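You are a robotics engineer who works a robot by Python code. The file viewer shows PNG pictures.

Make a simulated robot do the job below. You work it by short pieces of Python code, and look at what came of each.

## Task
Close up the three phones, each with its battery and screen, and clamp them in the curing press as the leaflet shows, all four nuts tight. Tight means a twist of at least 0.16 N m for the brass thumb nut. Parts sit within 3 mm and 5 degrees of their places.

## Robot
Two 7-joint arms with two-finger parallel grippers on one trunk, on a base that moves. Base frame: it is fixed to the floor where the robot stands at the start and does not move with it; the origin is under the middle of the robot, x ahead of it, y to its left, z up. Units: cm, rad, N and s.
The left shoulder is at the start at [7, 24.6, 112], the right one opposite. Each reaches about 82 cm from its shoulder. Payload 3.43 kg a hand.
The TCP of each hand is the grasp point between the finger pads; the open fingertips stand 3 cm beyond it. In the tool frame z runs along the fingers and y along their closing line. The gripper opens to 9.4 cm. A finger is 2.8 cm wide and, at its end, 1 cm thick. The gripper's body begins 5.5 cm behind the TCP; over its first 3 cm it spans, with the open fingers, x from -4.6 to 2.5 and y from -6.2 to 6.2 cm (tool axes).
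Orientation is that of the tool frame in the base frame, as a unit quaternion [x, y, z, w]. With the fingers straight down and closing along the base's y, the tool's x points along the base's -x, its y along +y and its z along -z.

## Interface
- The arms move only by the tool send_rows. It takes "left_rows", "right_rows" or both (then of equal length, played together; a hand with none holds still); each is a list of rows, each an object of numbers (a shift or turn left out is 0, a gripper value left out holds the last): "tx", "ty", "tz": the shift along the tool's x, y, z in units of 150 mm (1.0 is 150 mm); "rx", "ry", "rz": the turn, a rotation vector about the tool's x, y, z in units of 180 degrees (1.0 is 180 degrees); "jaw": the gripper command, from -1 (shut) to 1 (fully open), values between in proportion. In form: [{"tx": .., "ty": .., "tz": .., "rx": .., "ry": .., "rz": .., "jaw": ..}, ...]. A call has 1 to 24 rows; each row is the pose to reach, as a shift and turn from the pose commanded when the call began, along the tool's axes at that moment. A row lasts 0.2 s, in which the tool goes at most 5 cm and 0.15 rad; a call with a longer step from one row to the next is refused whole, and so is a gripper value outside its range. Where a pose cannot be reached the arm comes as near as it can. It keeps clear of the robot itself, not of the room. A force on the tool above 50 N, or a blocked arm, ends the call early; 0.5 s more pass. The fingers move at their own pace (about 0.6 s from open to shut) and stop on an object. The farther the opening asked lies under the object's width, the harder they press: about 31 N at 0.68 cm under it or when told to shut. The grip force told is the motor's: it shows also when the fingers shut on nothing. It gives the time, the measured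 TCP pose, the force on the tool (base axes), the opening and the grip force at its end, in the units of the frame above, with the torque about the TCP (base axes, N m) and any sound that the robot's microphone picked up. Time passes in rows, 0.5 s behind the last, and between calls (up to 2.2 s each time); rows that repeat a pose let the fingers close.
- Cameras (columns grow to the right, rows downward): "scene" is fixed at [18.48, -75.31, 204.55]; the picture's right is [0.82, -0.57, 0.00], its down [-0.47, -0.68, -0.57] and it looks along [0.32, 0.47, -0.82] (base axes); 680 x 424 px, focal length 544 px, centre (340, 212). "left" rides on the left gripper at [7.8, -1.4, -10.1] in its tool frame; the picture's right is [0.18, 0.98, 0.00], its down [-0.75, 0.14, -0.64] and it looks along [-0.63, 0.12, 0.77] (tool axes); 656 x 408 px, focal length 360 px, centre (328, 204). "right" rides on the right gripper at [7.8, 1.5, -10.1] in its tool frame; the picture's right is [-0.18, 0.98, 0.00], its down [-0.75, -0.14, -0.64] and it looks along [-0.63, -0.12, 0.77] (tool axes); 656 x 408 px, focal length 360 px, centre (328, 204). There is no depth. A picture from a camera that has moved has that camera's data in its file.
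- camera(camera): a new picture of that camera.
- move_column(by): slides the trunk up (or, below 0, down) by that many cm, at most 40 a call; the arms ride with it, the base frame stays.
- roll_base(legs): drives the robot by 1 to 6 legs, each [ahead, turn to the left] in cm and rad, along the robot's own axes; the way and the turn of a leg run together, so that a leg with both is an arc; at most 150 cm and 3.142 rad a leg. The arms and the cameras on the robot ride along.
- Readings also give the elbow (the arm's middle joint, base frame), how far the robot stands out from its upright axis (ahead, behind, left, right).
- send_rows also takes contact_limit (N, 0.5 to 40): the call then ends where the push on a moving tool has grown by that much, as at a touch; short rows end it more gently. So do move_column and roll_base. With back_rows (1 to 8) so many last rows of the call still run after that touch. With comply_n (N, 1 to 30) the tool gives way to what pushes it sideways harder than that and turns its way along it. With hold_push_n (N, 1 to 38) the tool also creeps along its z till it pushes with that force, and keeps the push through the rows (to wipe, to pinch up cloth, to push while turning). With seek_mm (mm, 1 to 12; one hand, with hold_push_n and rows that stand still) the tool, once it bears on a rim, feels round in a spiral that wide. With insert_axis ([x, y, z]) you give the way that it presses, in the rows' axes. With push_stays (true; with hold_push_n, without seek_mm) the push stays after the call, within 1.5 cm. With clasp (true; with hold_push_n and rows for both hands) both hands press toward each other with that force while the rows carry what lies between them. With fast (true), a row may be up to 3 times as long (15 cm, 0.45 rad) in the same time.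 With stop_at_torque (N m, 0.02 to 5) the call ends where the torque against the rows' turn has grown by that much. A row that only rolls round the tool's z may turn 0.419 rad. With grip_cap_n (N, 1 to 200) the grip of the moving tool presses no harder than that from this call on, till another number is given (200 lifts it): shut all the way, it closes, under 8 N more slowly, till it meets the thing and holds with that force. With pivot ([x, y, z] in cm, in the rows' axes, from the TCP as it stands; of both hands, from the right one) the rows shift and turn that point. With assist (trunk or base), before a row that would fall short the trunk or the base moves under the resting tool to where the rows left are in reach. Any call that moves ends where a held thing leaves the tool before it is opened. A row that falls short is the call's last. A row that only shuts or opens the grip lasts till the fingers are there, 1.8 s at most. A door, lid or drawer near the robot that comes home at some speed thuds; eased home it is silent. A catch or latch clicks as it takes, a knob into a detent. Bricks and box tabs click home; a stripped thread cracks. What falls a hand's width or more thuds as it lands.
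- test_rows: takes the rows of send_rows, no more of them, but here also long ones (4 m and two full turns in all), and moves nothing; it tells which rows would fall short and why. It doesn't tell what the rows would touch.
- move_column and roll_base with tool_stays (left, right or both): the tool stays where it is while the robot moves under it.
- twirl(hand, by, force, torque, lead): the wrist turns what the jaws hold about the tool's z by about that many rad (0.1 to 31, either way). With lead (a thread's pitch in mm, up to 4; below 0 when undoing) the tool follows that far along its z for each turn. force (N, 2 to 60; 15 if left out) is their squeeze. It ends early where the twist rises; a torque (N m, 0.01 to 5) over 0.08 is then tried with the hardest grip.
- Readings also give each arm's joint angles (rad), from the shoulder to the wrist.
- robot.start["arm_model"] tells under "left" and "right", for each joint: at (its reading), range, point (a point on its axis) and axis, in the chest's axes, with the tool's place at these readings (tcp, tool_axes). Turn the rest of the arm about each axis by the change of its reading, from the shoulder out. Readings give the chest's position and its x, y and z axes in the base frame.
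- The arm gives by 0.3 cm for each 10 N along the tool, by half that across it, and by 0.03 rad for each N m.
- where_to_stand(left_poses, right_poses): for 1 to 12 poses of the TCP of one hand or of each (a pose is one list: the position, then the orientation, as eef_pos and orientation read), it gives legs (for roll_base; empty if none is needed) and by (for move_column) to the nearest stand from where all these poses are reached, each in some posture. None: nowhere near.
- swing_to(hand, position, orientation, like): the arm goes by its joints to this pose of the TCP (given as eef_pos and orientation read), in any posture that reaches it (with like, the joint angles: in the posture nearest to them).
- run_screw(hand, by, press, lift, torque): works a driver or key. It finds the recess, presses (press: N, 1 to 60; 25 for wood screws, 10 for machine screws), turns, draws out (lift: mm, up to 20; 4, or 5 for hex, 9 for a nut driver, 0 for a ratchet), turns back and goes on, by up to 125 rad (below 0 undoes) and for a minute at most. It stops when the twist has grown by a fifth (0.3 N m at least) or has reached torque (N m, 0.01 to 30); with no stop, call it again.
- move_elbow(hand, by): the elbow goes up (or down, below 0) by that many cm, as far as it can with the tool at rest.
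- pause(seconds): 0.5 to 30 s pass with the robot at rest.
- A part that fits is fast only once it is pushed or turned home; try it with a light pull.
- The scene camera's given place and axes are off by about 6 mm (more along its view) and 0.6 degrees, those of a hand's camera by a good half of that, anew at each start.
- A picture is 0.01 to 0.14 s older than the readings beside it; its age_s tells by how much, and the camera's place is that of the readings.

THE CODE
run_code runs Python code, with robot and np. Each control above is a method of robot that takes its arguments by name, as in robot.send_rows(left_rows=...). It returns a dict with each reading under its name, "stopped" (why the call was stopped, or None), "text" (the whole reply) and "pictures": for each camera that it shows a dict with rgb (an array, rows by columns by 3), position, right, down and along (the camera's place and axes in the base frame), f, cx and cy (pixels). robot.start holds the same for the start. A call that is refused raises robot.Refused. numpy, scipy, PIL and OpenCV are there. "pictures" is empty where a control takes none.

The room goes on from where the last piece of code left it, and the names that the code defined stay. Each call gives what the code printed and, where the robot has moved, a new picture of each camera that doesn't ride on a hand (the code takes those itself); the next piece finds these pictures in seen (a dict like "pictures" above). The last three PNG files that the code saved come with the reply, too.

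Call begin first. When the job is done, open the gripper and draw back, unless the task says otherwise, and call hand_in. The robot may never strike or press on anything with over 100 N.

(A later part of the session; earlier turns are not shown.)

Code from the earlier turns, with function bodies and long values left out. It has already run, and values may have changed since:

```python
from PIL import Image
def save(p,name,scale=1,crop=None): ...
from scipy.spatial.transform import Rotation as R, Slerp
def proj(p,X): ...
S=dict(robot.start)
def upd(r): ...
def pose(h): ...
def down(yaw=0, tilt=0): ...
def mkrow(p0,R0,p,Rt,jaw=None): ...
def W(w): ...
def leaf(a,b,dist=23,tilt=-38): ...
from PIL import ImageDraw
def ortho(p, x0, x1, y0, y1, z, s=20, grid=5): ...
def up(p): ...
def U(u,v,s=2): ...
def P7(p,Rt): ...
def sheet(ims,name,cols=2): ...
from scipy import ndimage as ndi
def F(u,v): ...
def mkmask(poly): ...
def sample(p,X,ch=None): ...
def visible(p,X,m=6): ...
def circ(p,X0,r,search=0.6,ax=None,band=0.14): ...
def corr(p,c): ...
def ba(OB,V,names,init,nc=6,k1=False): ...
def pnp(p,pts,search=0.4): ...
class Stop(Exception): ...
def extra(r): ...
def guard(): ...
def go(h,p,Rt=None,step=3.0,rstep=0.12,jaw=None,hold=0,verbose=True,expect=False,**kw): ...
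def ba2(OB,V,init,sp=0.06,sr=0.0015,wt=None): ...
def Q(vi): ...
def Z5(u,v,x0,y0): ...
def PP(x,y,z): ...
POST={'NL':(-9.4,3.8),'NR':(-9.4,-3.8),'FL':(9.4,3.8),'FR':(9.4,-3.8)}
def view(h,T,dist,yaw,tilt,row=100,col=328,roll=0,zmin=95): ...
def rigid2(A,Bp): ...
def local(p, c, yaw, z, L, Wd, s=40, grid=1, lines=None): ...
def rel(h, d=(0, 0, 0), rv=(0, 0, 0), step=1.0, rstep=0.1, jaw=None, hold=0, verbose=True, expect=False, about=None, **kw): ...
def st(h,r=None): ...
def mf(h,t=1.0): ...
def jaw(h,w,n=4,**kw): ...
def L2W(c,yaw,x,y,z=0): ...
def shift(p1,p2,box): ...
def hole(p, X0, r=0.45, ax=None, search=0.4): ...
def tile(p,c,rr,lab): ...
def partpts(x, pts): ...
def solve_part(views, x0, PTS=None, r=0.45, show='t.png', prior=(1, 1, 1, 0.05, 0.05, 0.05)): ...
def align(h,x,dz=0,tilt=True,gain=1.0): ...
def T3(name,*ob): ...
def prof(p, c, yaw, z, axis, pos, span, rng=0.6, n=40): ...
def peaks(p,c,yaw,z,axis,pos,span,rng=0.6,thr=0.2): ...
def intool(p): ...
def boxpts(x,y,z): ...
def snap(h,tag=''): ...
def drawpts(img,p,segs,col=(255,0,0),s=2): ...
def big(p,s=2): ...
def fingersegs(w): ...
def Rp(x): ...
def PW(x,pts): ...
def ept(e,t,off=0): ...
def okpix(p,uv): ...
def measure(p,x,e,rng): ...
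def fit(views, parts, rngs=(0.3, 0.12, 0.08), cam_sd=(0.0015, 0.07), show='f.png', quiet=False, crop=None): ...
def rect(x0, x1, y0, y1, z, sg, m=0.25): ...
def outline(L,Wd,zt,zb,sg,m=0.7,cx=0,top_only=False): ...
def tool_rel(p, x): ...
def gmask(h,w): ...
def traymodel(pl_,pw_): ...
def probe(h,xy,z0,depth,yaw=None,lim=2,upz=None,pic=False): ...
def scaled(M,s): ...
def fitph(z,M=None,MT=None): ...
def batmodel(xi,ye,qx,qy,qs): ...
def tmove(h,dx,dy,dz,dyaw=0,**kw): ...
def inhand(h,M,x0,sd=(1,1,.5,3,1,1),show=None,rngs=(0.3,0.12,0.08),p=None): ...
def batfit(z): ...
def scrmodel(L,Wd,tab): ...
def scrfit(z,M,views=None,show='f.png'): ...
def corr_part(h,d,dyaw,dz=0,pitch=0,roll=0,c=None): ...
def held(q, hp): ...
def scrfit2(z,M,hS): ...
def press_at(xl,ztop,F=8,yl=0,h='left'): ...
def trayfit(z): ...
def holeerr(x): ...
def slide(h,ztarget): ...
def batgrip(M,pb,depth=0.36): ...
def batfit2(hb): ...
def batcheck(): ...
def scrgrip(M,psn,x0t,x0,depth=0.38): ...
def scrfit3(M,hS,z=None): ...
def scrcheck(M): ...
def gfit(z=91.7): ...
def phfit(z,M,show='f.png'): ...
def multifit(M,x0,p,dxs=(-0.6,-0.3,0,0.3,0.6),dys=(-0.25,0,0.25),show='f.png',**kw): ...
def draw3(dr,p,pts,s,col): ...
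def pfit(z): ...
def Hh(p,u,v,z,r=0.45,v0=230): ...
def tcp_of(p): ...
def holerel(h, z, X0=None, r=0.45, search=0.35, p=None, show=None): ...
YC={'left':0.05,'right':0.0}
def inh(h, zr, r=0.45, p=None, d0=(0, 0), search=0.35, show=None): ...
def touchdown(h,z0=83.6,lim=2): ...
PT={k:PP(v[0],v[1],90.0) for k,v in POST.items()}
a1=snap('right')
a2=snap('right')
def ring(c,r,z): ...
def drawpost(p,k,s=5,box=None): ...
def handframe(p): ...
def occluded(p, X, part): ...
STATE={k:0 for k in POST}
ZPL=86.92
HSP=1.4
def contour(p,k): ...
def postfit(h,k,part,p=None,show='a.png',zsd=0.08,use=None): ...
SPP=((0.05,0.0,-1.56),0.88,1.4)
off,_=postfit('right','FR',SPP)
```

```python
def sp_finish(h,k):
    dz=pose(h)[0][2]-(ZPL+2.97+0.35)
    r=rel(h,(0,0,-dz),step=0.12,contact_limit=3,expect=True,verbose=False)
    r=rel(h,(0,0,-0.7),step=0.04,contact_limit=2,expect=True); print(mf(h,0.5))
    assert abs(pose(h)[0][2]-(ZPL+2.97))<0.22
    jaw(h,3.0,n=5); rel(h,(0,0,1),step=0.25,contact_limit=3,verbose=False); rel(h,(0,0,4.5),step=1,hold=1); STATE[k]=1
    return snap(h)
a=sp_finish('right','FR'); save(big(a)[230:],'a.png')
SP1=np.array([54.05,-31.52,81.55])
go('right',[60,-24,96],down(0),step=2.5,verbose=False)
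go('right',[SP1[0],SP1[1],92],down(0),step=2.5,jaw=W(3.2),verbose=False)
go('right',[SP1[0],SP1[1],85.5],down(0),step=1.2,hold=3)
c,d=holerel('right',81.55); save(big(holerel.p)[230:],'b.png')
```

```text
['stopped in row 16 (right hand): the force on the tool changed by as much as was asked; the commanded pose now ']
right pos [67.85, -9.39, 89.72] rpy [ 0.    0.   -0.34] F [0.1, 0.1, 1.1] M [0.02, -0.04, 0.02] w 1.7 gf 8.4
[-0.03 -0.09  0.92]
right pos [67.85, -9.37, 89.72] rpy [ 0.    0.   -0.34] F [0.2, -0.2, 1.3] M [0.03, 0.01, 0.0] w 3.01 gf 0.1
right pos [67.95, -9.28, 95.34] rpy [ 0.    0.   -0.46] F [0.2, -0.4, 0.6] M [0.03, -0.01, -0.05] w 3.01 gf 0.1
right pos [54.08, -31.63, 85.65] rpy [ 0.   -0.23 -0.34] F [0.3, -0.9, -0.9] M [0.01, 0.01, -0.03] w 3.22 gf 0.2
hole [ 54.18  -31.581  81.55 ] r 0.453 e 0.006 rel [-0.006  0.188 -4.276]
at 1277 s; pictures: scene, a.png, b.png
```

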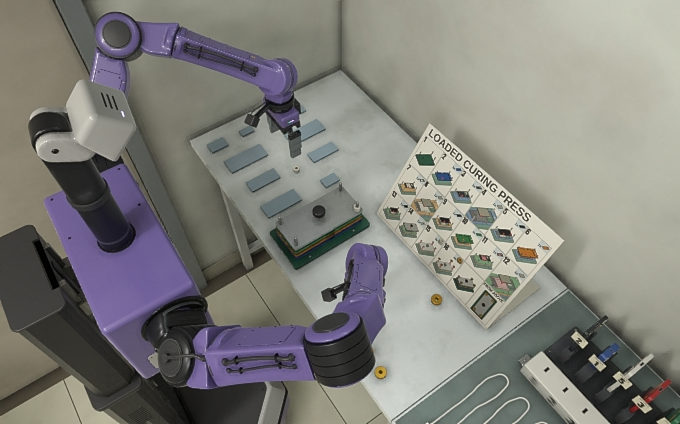

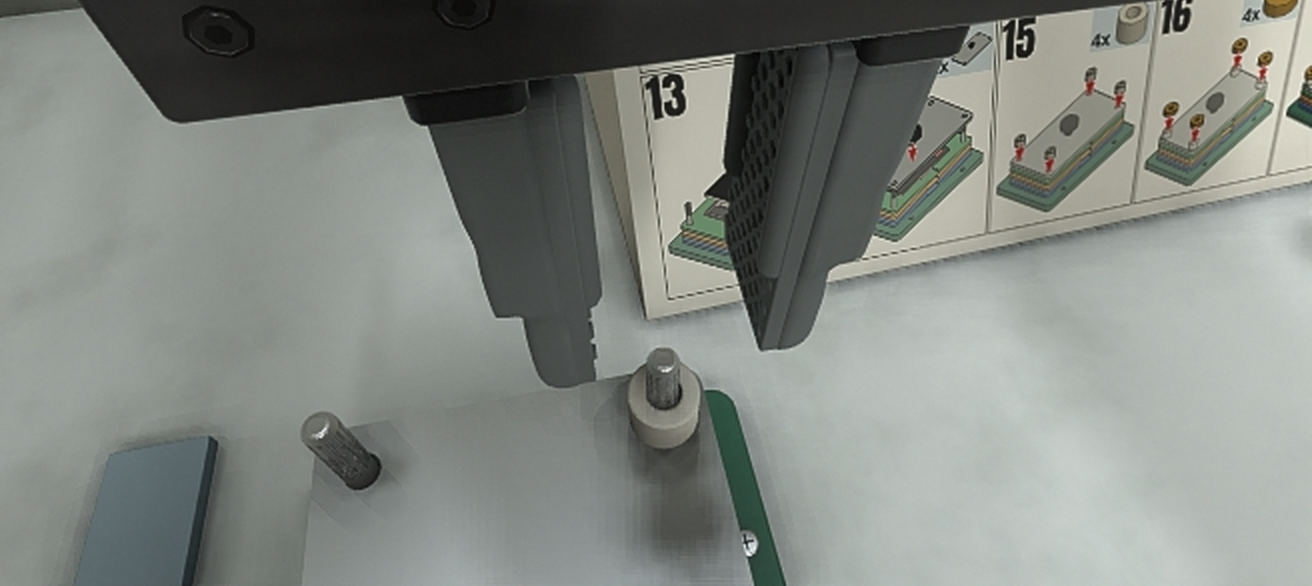

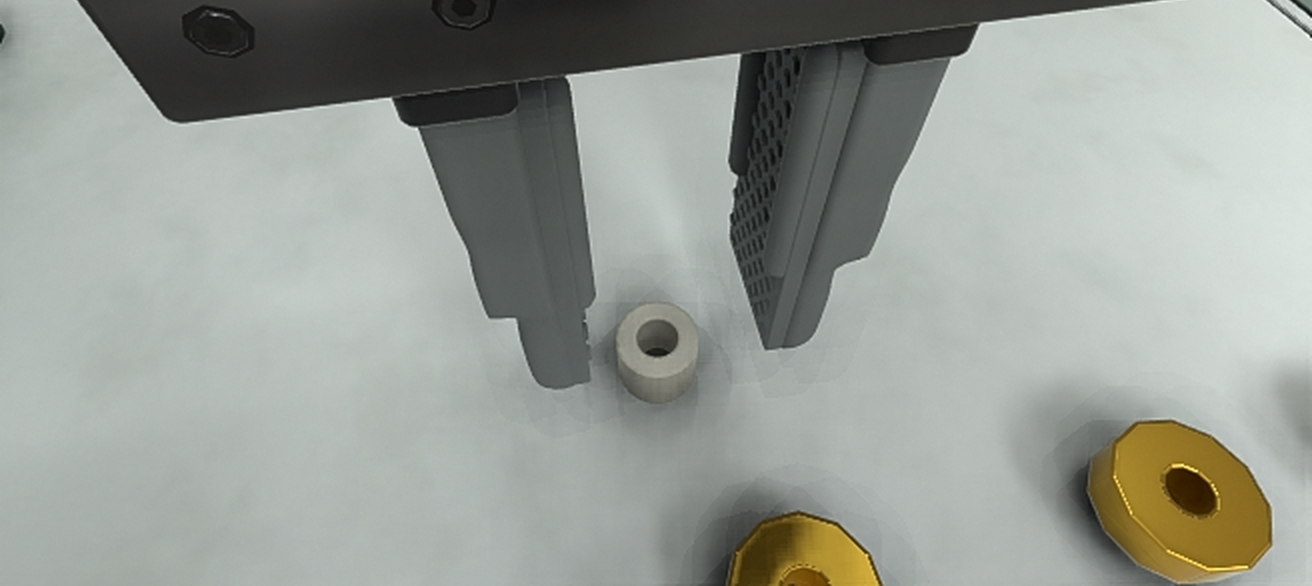

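```python
def sp_grip(h,d):
    tmove(h,d[0],d[1]-YC[h],0,hold=2,verbose=False)
    touchdown(h)
    c0=inh(h,-1.56,d0=(0,YC[h]))
    if abs(c0[0])>0.2:
        rel(h,(0,0,0.3),verbose=False); tmove(h,c0[0],c0[1]-YC[h],0,hold=2,verbose=False); touchdown(h); c0=inh(h,-1.56,d0=(0,YC[h]))
    jaw(h,0,n=8,grip_cap_n=10); assert 1.5<S[h+'_gripper_width']<1.9
    rel(h,(0,0,0.8),step=0.2,hold=1,verbose=False); c=inh(h,-1.56,d0=(c0[0],YC[h]),search=0.12)
    return ((c[0],c[1],-1.56),0.88,1.4)
def trim(h,k,part,gap,tol=0.06,n=7,**kw):
    off,_=postfit(h,k,part,**kw)
    for i in range(n):
        if np.hypot(*off[:2])<tol and abs(off[2]-gap)<0.17: break
        e=-off[:2]; m=np.abs(e); stp=np.where(m>0.15,e*0.75,np.where(m>0.035,np.sign(e)*np.maximum(0.02,m*0.4),0))
        dz=gap-off[2]; dz=dz if abs(dz)>0.15 else 0
        rel(h,(stp[0],stp[1],dz),step=0.2,hold=3,verbose=False); off,_=postfit(h,k,part,**kw)
    return off
part=sp_grip('right',d)
go('right',[54,-31,90],down(0),step=2,verbose=False)
go('right',[53,-26,96],down(0),step=2,verbose=False)
go('right',[PT['NR'][0]-part[0][0],PT['NR'][1],96],down(0),step=2.5,hold=1,verbose=False)
go('right',[PT['NR'][0]-part[0][0],PT['NR'][1],93.7],down(0),step=0.5,hold=3,contact_limit=2)
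off=trim('right','NR',part,0.35)
```

```text
['stopped in row 14 (right hand): the force on the tool changed by as much as was asked; the commanded pose now ']
touch [54.16, -31.4, 82.93] [-0.2  -0.1   0.25]
in hand [ 0.    -0.078 -1.56 ] r 0.454 e 0.006
right pos [54.19, -31.41, 82.93] rpy [ 0.11  0.   -0.23] F [-0.2, 0.7, -0.1] M [-0.02, 0.01, 0.02] w 1.76 gf 8.0
in hand [-0.032  0.008 -1.56 ] r 0.464 e 0.056
right pos [49.21, -9.46, 93.66] rpy [ 0.34 -0.    0.11] F [0.2, -0.5, -0.2] M [0.0, 0.02, 0.0] w 1.76 gf 8.3
shift [-0.11  0.02  0.02] score 0.63 n 111 post in hand [-0.02  0.01 -3.67] part bottom - post top [-0.013 -0.004  0.713]
shift [-0.11 -0.09  0.03] score 0.63 n 102 post in hand [-0.03 -0.01 -3.26] part bottom - post top [0.002 0.019 0.297]
at 1295 s; pictures: scene, a.png
```

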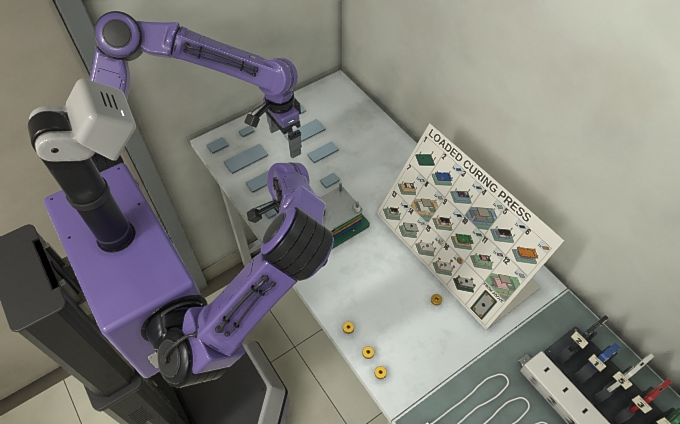

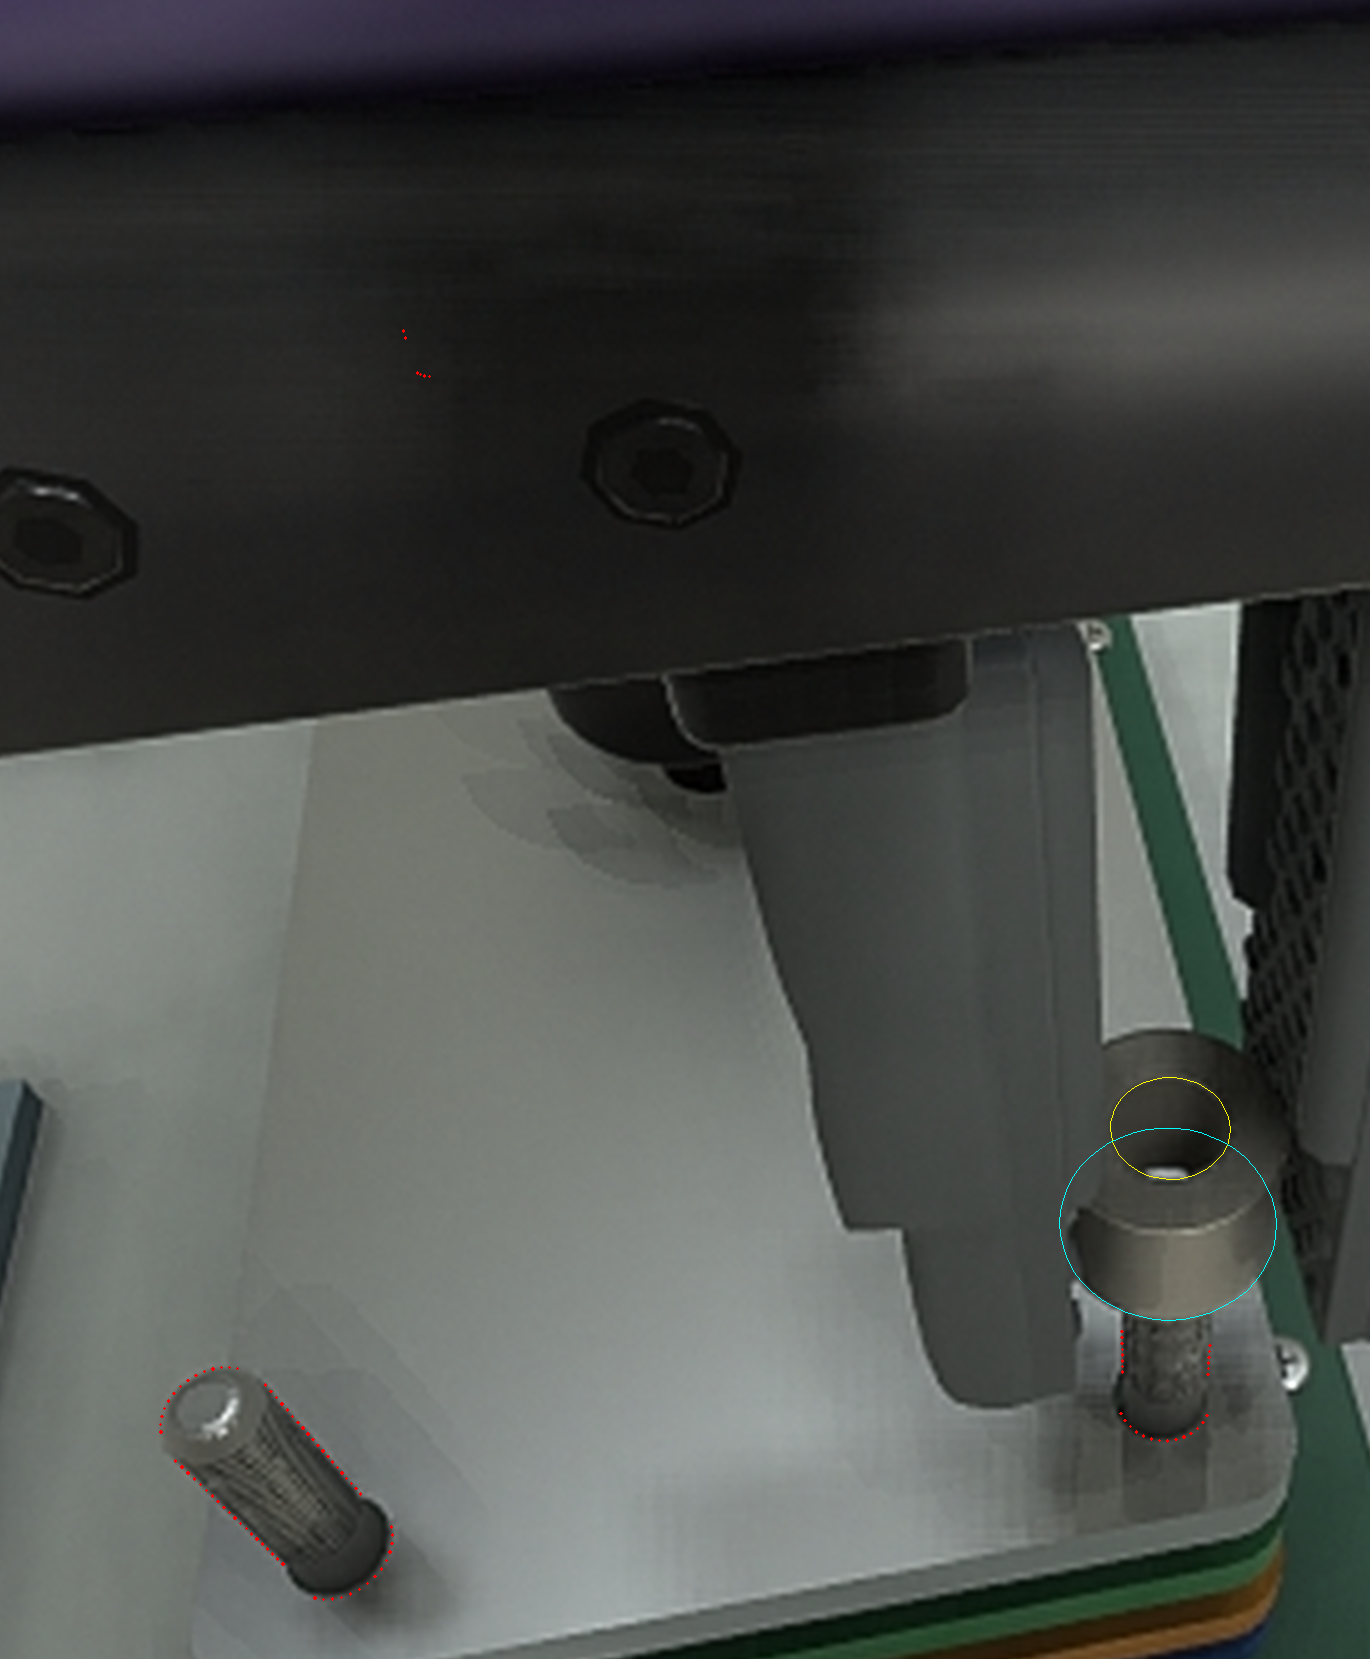

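```python
def sp_enter(h):
    r=rel(h,(0,0,-1.3),step=0.06,contact_limit=2,expect=True); f=mf(h,0.5); print(f)
    assert pose(h)[0][2]<92.4
sp_enter('right')
a=sp_finish('right','NR'); save(big(a)[230:],'a.png')
go('right',[50,-22,100],down(0),step=2.5,verbose=False)
go('right',[50,-36,100],down(0),step=2.5,verbose=False)
go('left',[63,15.5,92],down(0),step=2,jaw=1,hold=3)
p=snap('left'); c,rr,e=hole(p,[63.6,15.6,81.55],0.45,search=1.2); print(c,rr,e); save(big(p)[230:],'b.png'); SP3=c
```

```text
right pos [49.15, -9.61, 91.9] rpy [-0.11  0.23  0.11] F [-0.5, 0.6, 0.3] M [-0.01, 0.01, 0.0] w 1.76 gf 8.8
[-0.48  0.4   0.06]
['stopped in row 17 (right hand): the force on the tool changed by as much as was asked; the commanded pose now ']
right pos [49.31, -9.49, 89.82] rpy [-0.11  0.11  0.11] F [0.4, -0.4, 1.3] M [0.0, 0.03, 0.0] w 1.76 gf 8.3
[-0.11 -0.05  0.76]
right pos [49.25, -9.37, 89.75] rpy [-0.11  0.11  0.11] F [0.7, -1.3, 0.9] M [-0.01, 0.0, 0.01] w 3.01 gf 0.1
right pos [49.22, -9.65, 95.24] rpy [-0.11  0.11  0.11] F [0.5, -0.5, 0.4] M [0.01, 0.03, 0.02] w 3.02 gf 0.1
left pos [63.06, 15.27, 91.95] rpy [-0.11  0.    0.23] F [-0.1, 0.0, -0.1] M [0.0, -0.03, 0.02] w 9.33 gf 0.0
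[64.272 15.464 81.55 ] 0.43491679808748335 0.0052988456021958565
at 1318 s; pictures: scene, a.png, b.png
```

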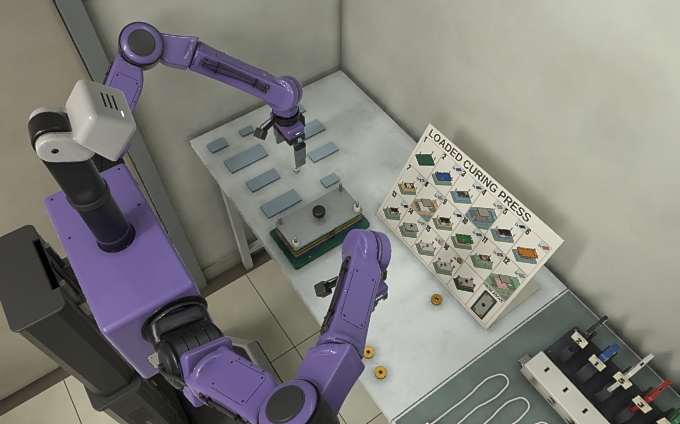

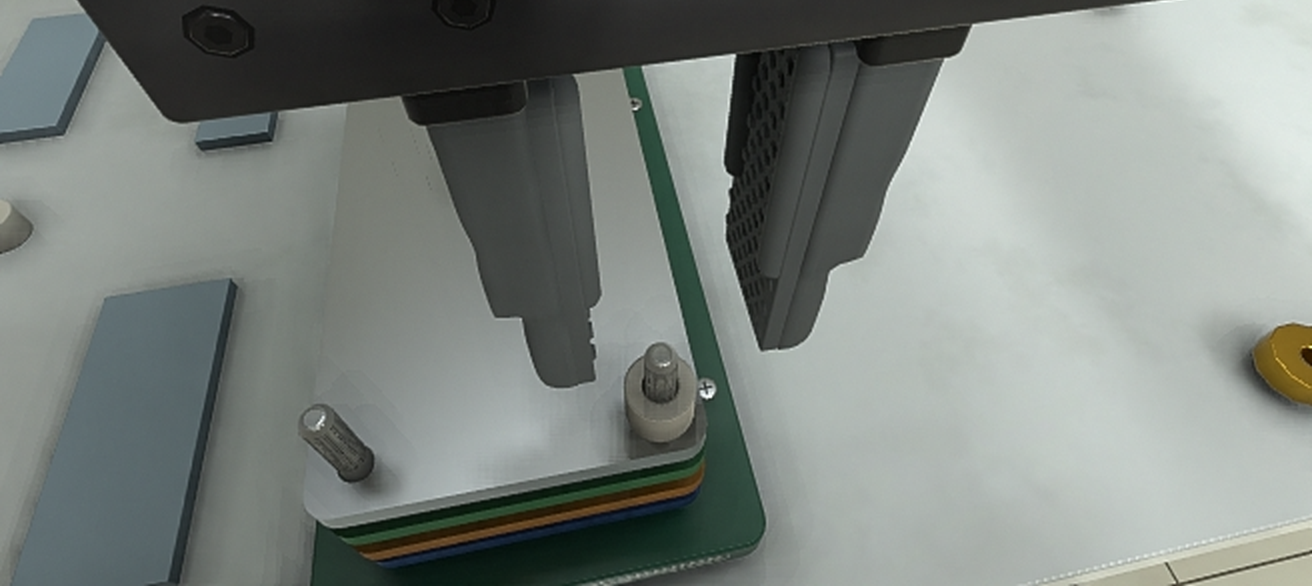

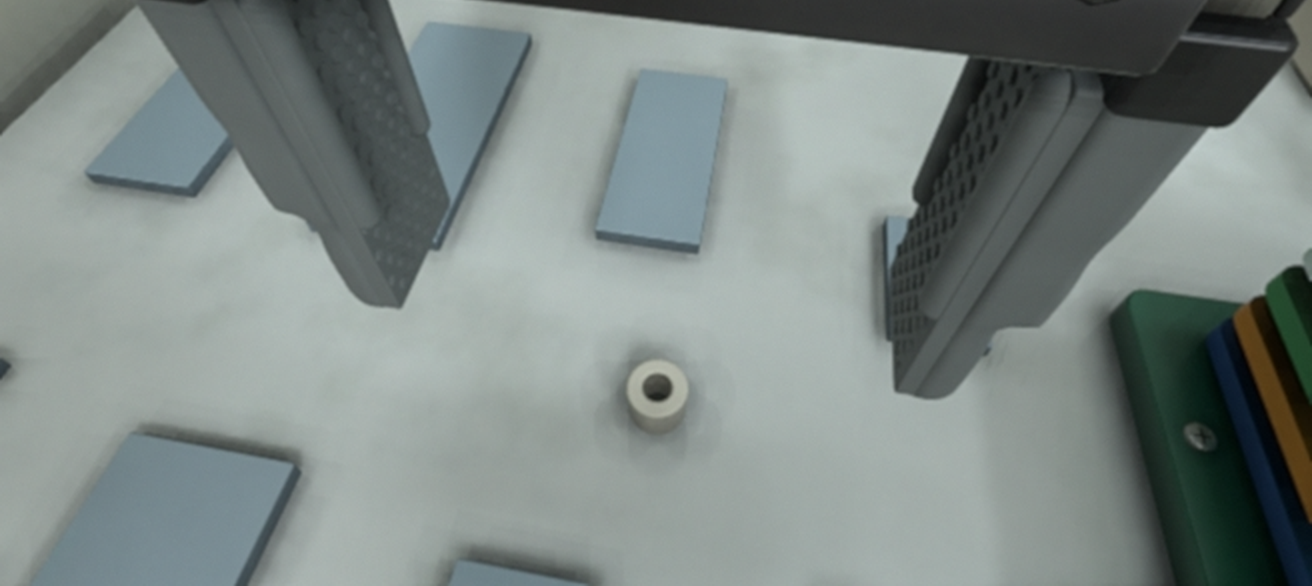

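```python
go('left',[SP3[0],SP3[1],88],down(0),step=2,jaw=W(3.2),hold=2,verbose=False)
go('left',[SP3[0],SP3[1],85.5],down(0),step=1.0,hold=3)
c,d=holerel('left',81.55)
part=sp_grip('left',d)
go('left',[64,15,90],down(0),step=2,verbose=False)
go('left',[60,10,96],down(0),step=2,verbose=False)
go('left',[PT['NL'][0]-part[0][0],PT['NL'][1]-part[0][1],96],down(0),step=2.5,hold=1,verbose=False); print(S['left_elbow'])
go('left',[PT['NL'][0]-part[0][0],PT['NL'][1]-part[0][1],93.7],down(0),step=0.5,hold=3,contact_limit=2)
off=trim('left','NL',part,0.35,use=['NL','NR'])
```

```text
left pos [64.59, 15.54, 85.49] rpy [ 0.    0.   -0.23] F [0.0, 0.0, 0.8] M [0.0, 0.03, 0.01] w 3.25 gf 0.0
hole [64.212 15.488 81.55 ] r 0.447 e 0.005 rel [-0.271  0.052 -3.848]
['stopped in row 20 (left hand): the force on the tool changed by as much as was asked; the commanded pose now l']
touch [64.31, 15.53, 82.97] [-0.24 -0.43  0.46]
in hand [ 0.048  0.113 -1.56 ] r 0.454 e 0.009
left pos [64.28, 15.55, 82.97] rpy [ 0.    0.   -0.23] F [-0.3, 0.2, 0.3] M [-0.02, 0.0, 0.01] w 1.69 gf 8.7
in hand [ 0.157  0.057 -1.56 ] r 0.503 e 0.058
[35.02, 22.6, 133.31]
left pos [49.06, -1.98, 93.9] rpy [ 0.   -0.11 -0.11] F [0.2, 0.7, 0.0] M [-0.01, 0.01, -0.03] w 1.69 gf 8.6
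shift [-0.    0.05  0.07] score 0.51 n 93 post in hand [ 0.01  0.15 -3.75] part bottom - post top [ 0.147 -0.094  0.789]
shift [-0.03  0.07  0.07] score 0.5 n 82 post in hand [ 0.13  0.2  -3.33] part bottom - post top [ 0.031 -0.139  0.374]
shift [-0.04  0.08  0.08] score 0.46 n 82 post in hand [ 0.05  0.12 -3.23] part bottom - post top [ 0.105 -0.063  0.266]
shift [-0.03  0.09  0.05] score 0.49 n 80 post in hand [ 0.13  0.08 -3.21] part bottom - post top [ 0.024 -0.019  0.252]
at 1345 s; pictures: scene, a.png
```

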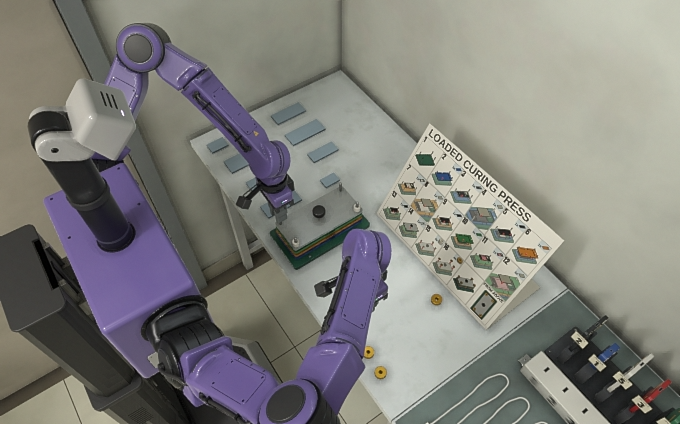

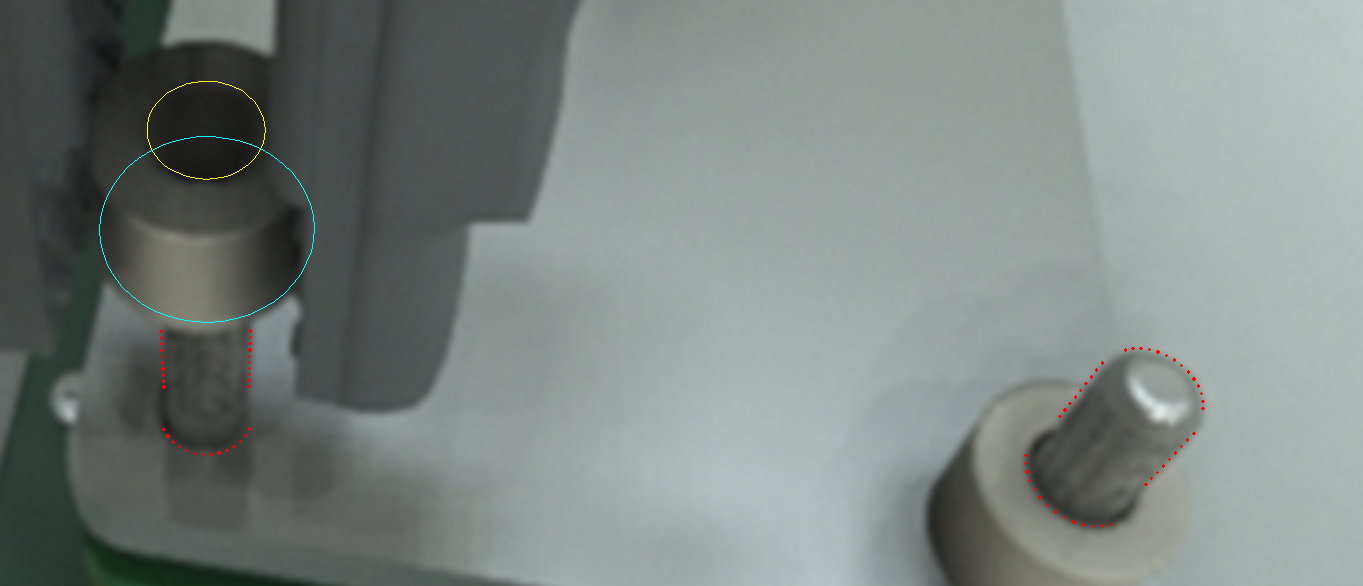

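```python
part=((0.055,0.085,-1.56),0.88,1.4)
off=trim('left','NL',part,0.3,use=['NL','NR'],tol=0.055)
```

```text
shift [-0.04  0.09  0.07] score 0.46 n 77 post in hand [ 0.12  0.08 -3.19] part bottom - post top [-0.069  0.009  0.232]
shift [0.01 0.06 0.02] score 0.48 n 76 post in hand [ 0.12  0.16 -3.21] part bottom - post top [-0.066 -0.073  0.245]
shift [ 0.02  0.06 -0.  ] score 0.5 n 76 post in hand [ 0.14  0.16 -3.22] part bottom - post top [-0.087 -0.073  0.265]
shift [0.07 0.12 0.08] score 0.5 n 81 post in hand [ 0.17  0.02 -3.28] part bottom - post top [-0.119  0.061  0.318]
shift [-0.03  0.05  0.02] score 0.46 n 78 post in hand [ 0.05  0.09 -3.2 ] part bottom - post top [ 0.006 -0.008  0.242]
at 1349 s; pictures: scene, a.png
```

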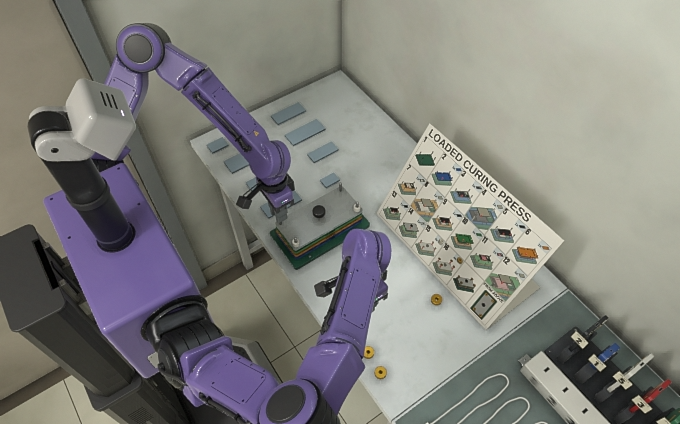

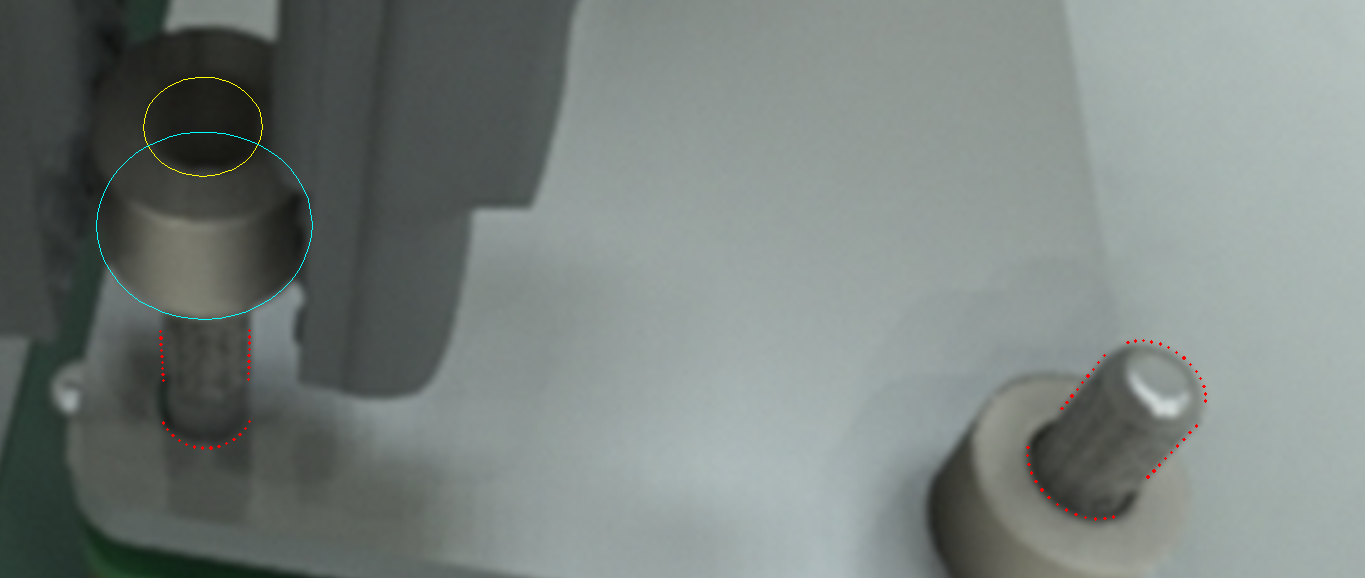

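```python
sp_enter('left')
a=sp_finish('left','NL'); save(big(a)[230:],'a.png')
```

```text
left pos [49.25, -2.06, 92.01] rpy [ 0.   -0.11 -0.11] F [0.0, -0.5, 0.0] M [0.01, 0.0, -0.01] w 1.69 gf 8.7
[ 0.34 -0.13  0.2 ]
['stopped in row 16 (left hand): the force on the tool changed by as much as was asked; the commanded pose now l']
left pos [49.06, -1.96, 89.82] rpy [ 0.   -0.11 -0.11] F [0.9, 0.6, -0.1] M [-0.02, 0.0, -0.01] w 1.69 gf 8.9
[ 0.74 -0.06  0.84]
left pos [49.01, -1.94, 89.83] rpy [ 0.   -0.11 -0.11] F [-0.1, 0.2, 0.2] M [-0.02, 0.05, -0.04] w 3.01 gf 0.1
left pos [49.08, -1.92, 95.35] rpy [ 0.   -0.11 -0.23] F [0.6, 0.3, 0.3] M [-0.01, 0.01, -0.02] w 3.01 gf 0.0
at 1366 s; pictures: scene, a.png
```

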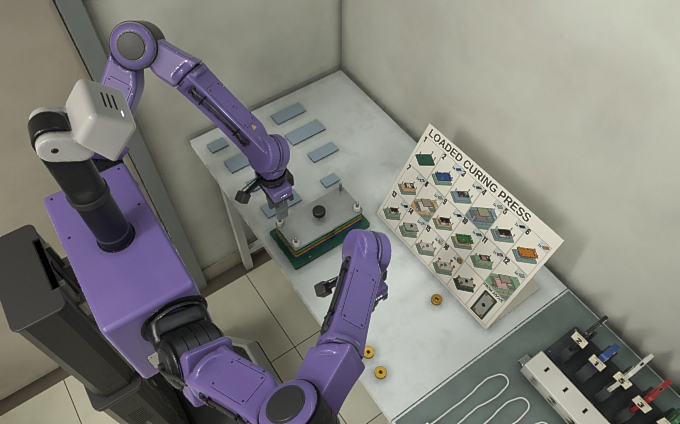

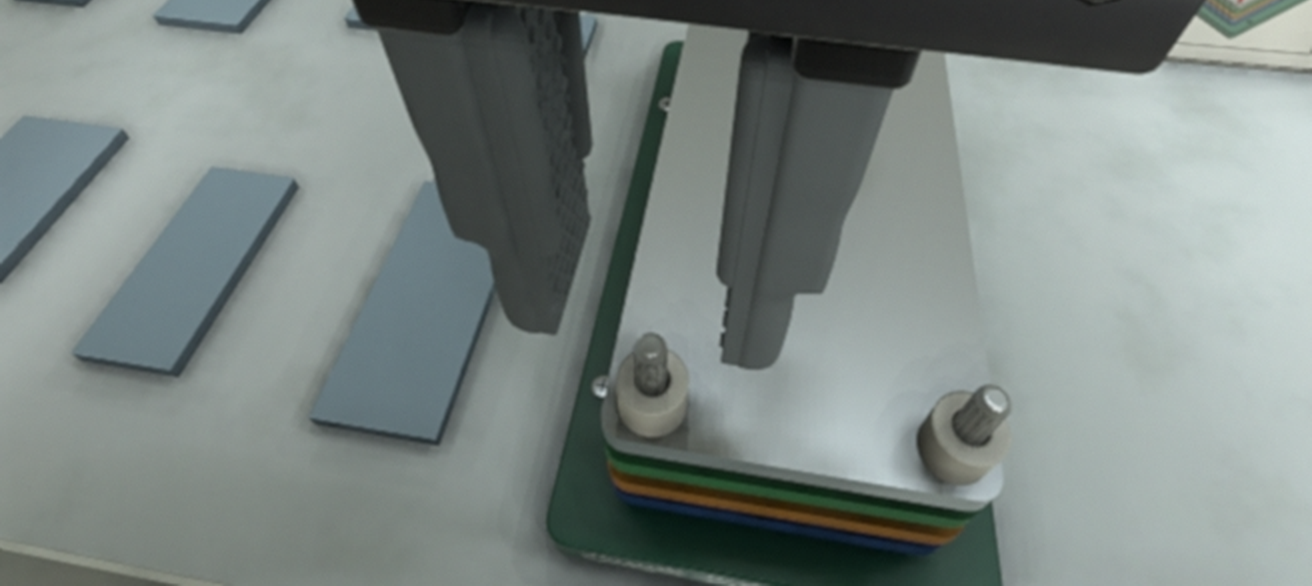

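```python
go('left',[52,4,101],down(0),step=2,verbose=False)
go('left',[60,8,101],down(-60),step=2.5); print(S['left_elbow'])
r=upd(robot.roll_base(legs=[[17.3,0]])); print(extra(r),S['robot x, y, heading']); st('left'); st('right'); print(S['left_elbow'])
go('left',[84,6,98],down(-90,-15),step=2,jaw=1); print(S['left_elbow'])
tr=robot.test_rows(left_rows=[mkrow(*pose('left'),[90.58,-2,92],down(-90,-18)),mkrow(*pose('left'),[90.58,-5.6,83.3],down(-90,-18))]); print(tr['text'][:600])
go('left',[88.5,4,95],down(-90,-18),step=1.5,hold=3,contact_limit=4); p=snap('left'); save(big(p),'a.png')
print(hole(p,[90.58,-6.55,81.52],0.45,search=0.6))
```

```text
left pos [60.0, 7.91, 101.1] rpy [  0.41  -0.03 -59.85] F [-0.6, -0.4, -1.1] M [0.0, 0.0, 0.01] w 3.01 gf 0.0
[36.7, 31.79, 126.51]
['stops so far: 3, the hardest at 57 N'] [26.17, -7.97, -0.011]
left pos [77.04, 8.05, 101.27] rpy [  0.53  -0.23 -59.85] F [-0.1, 0.2, 0.9] M [-0.01, -0.02, 0.0] w 3.01 gf 0.0
right pos [67.1, -36.17, 100.18] rpy [ 0.   -0.11  0.  ] F [-0.7, -0.4, 1.0] M [0.0, -0.03, 0.01] w 3.02 gf 0.1
[53.99, 31.47, 126.68]
left pos [83.98, 5.93, 97.9] rpy [  0.05 -14.86 -89.76] F [0.1, -0.3, -1.0] M [0.0, -0.03, -0.05] w 9.4 gf 0.0
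[57.47, 31.27, 119.82]
every row is in reach
left pos [88.5, 3.91, 95.08] rpy [  0.21 -18.06 -90.28] F [-0.2, 0.9, 0.0] M [-0.03, 0.03, 0.0] w 9.4 gf 0.1
(array([90.678, -6.568, 81.52 ]), np.float64(0.39830966530988127), 0.01672515053757677)
at 1382 s; pictures: scene, a.png
```

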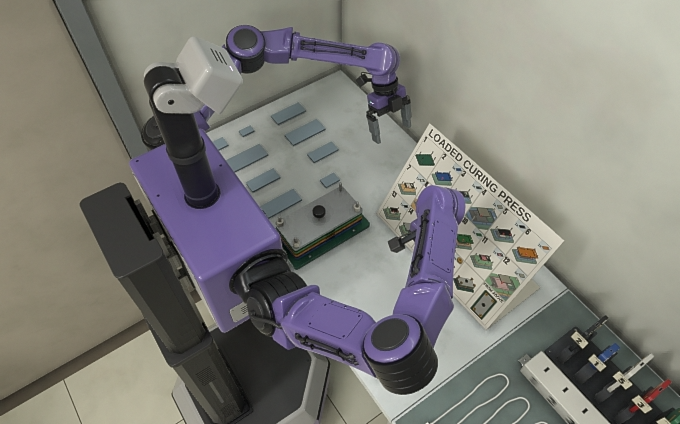

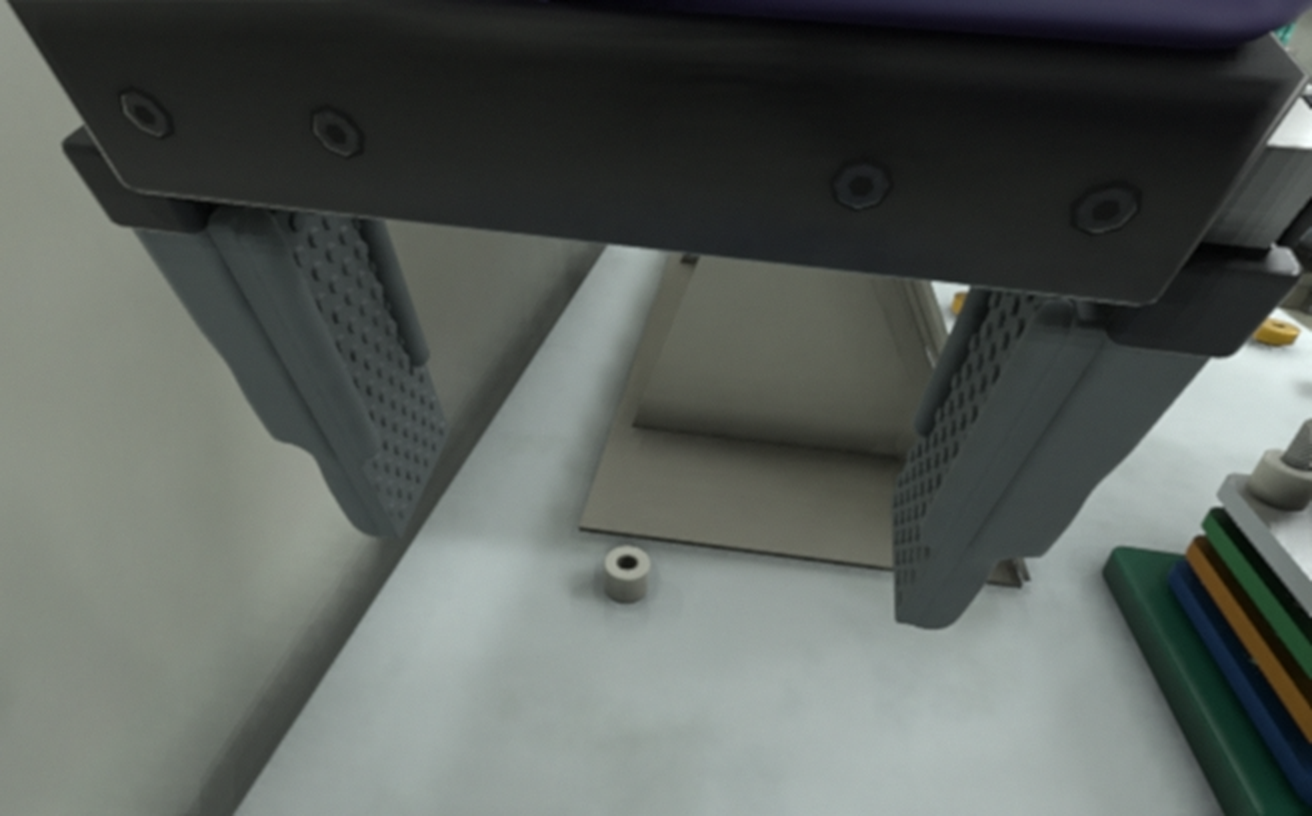

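```python
Rg=down(-90,-18); zax=Rg.apply([0,0,1]); print(zax)
G4=np.array([90.6,-5.74,83.52])
go('left',G4-zax*9,Rg,step=1.5,jaw=W(3.2),hold=2,contact_limit=4)
go('left',G4-zax*2.5,Rg,step=1.0,hold=3,contact_limit=3); print(S['left_elbow'])
p=snap('left'); c,rr,e=hole(p,[90.6,-6.55,81.52],0.45,search=0.4); t=tcp_of(p); print(c,rr,e,c-t); save(big(p),'a.png')
```

```text
[ 0.    -0.309 -0.951]
left pos [90.61, -2.85, 91.97] rpy [ -0.24 -18.14 -90.04] F [-0.1, -1.3, 0.0] M [-0.03, -0.01, 0.0] w 3.28 gf 0.0
left pos [90.66, -5.12, 86.13] rpy [  0.32 -18.06 -89.97] F [-0.1, -0.8, -0.1] M [0.0, 0.01, -0.02] w 3.28 gf 0.0
[62.7, 17.95, 111.99]
[90.6   -6.543 81.52 ] 0.4321369378373806 0.008236401367929344 [-0.149 -1.266 -4.463]
at 1390 s; pictures: scene, a.png
```

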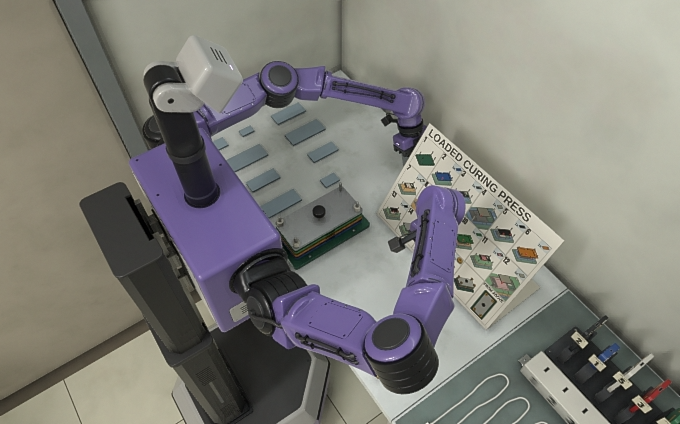

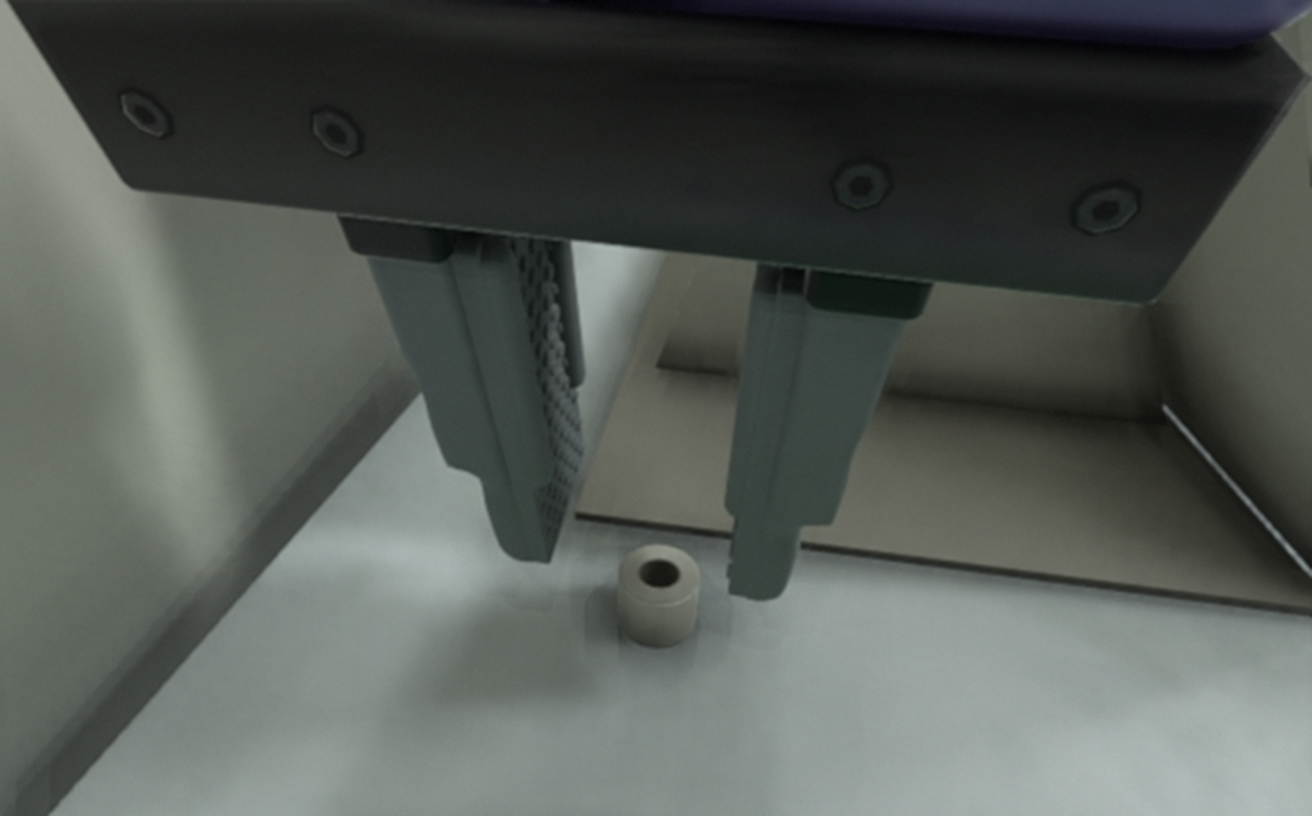

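```python
r=rel('left',(-0.2,-0.45,-2.46),step=0.15,contact_limit=2,expect=True,hold=2)
p=snap('left'); c,rr,e=hole(p,[90.6,-6.55,81.52],0.45,search=0.4); t=tcp_of(p); print(c,rr,e,c-t)
jaw('left',0,n=8,grip_cap_n=10); a0=snap('left'); zg=pose('left')[0][2]
rel('left',(0,0.4,1.2),step=0.2,hold=2); a=snap('left')
sheet([big(a0,3)[450:1050,650:1350],big(a,3)[450:1050,650:1350]],'a.png',2)
```

```text
left pos [90.48, -5.59, 83.46] rpy [  0.32 -18.06 -89.97] F [0.0, -0.1, 0.8] M [0.01, -0.01, 0.05] w 3.28 gf 0.1
[90.579 -6.551 81.52 ] 0.43179896355971836 0.007665823267305337 [ 0.132 -0.85  -1.828]
left pos [90.53, -5.63, 83.47] rpy [  0.1  -17.82 -90.1 ] F [0.2, 0.0, -0.4] M [0.0, 0.0, 0.04] w 1.73 gf 9.0
left pos [90.44, -5.31, 84.71] rpy [  0.23 -17.99 -89.87] F [0.6, -0.3, 0.2] M [0.0, 0.01, 0.01] w 1.73 gf 8.6
at 1399 s; pictures: scene, a.png
```

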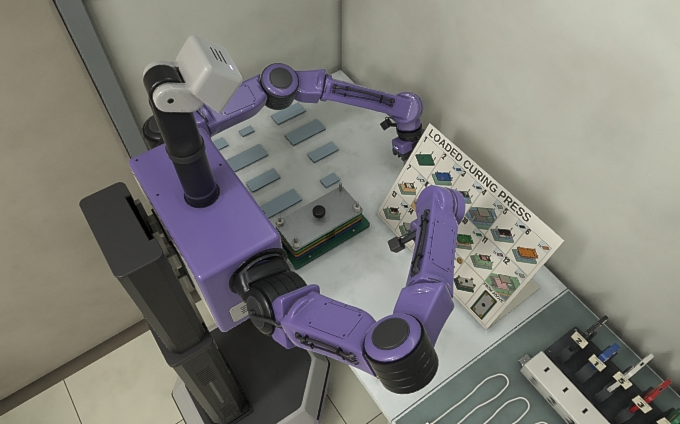

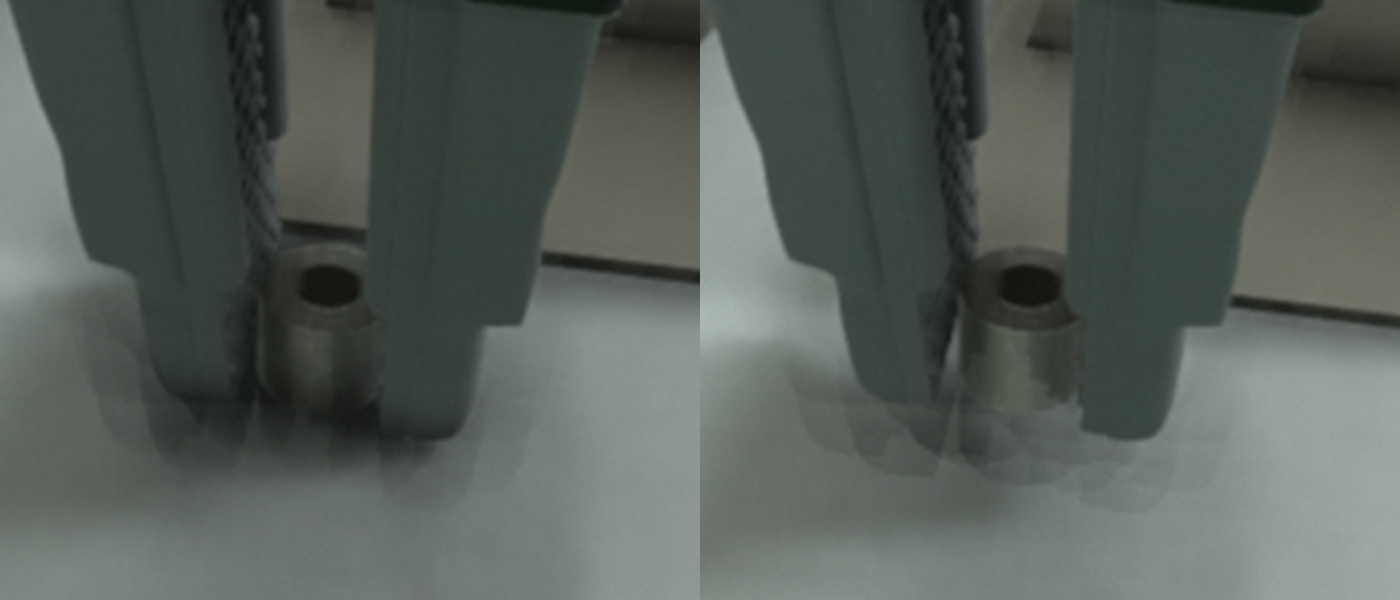

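```python
go('left',[90.4,-2,88],Rg,step=1.2,verbose=False)
go('left',[81,5.5,88],Rg,step=1.5,verbose=False)
go('left',[81,5.5,84.1],Rg,step=0.8,hold=2); print(S['left_elbow'])
r=rel('left',(0,0,-1.0),step=0.05,contact_limit=1.5,expect=True); print(mf('left',0.5))
assert abs(pose('left')[0][2]-zg)<0.25
jaw('left',3.2,n=5)
rel('left',-zax*5,step=0.7,verbose=False)
go('left',[81,4.7,89],down(-60),step=1.5,verbose=False)
go('left',[81,4.7,85.5],down(-60),step=1.0,hold=3); print(S['left_elbow'])
c,d=holerel('left',81.52,search=0.6); save(big(holerel.p)[230:],'a.png')
```

```text
elbow guard 32.83 -> [57.54, 31.71, 118.05]
left pos [81.08, 5.48, 83.83] rpy [  0.04 -17.82 -89.76] F [-0.1, 0.4, -0.5] M [0.0, 0.01, 0.02] w 1.73 gf 9.1
[58.11, 31.39, 116.6]
['stopped in row 13 (left hand): the force on the tool changed by as much as was asked; the commanded pose now l']
left pos [81.08, 5.61, 83.43] rpy [  0.04 -17.82 -89.76] F [0.1, 0.2, 0.8] M [-0.01, -0.02, 0.01] w 1.73 gf 8.9
[-0.08  0.22  0.69]
left pos [81.1, 5.6, 83.41] rpy [  0.04 -17.82 -89.76] F [-0.1, 0.2, -0.2] M [0.01, 0.0, 0.04] w 3.25 gf 0.0
left pos [81.1, 4.66, 85.63] rpy [ -0.21   0.14 -59.85] F [0.0, 0.3, 0.1] M [-0.01, -0.02, 0.02] w 3.25 gf 0.0
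[59.94, 24.25, 122.02]
hole [81.067  4.692 81.52 ] r 0.439 e 0.004 rel [-0.002  0.141 -3.862]
at 1416 s; pictures: scene, a.png
```

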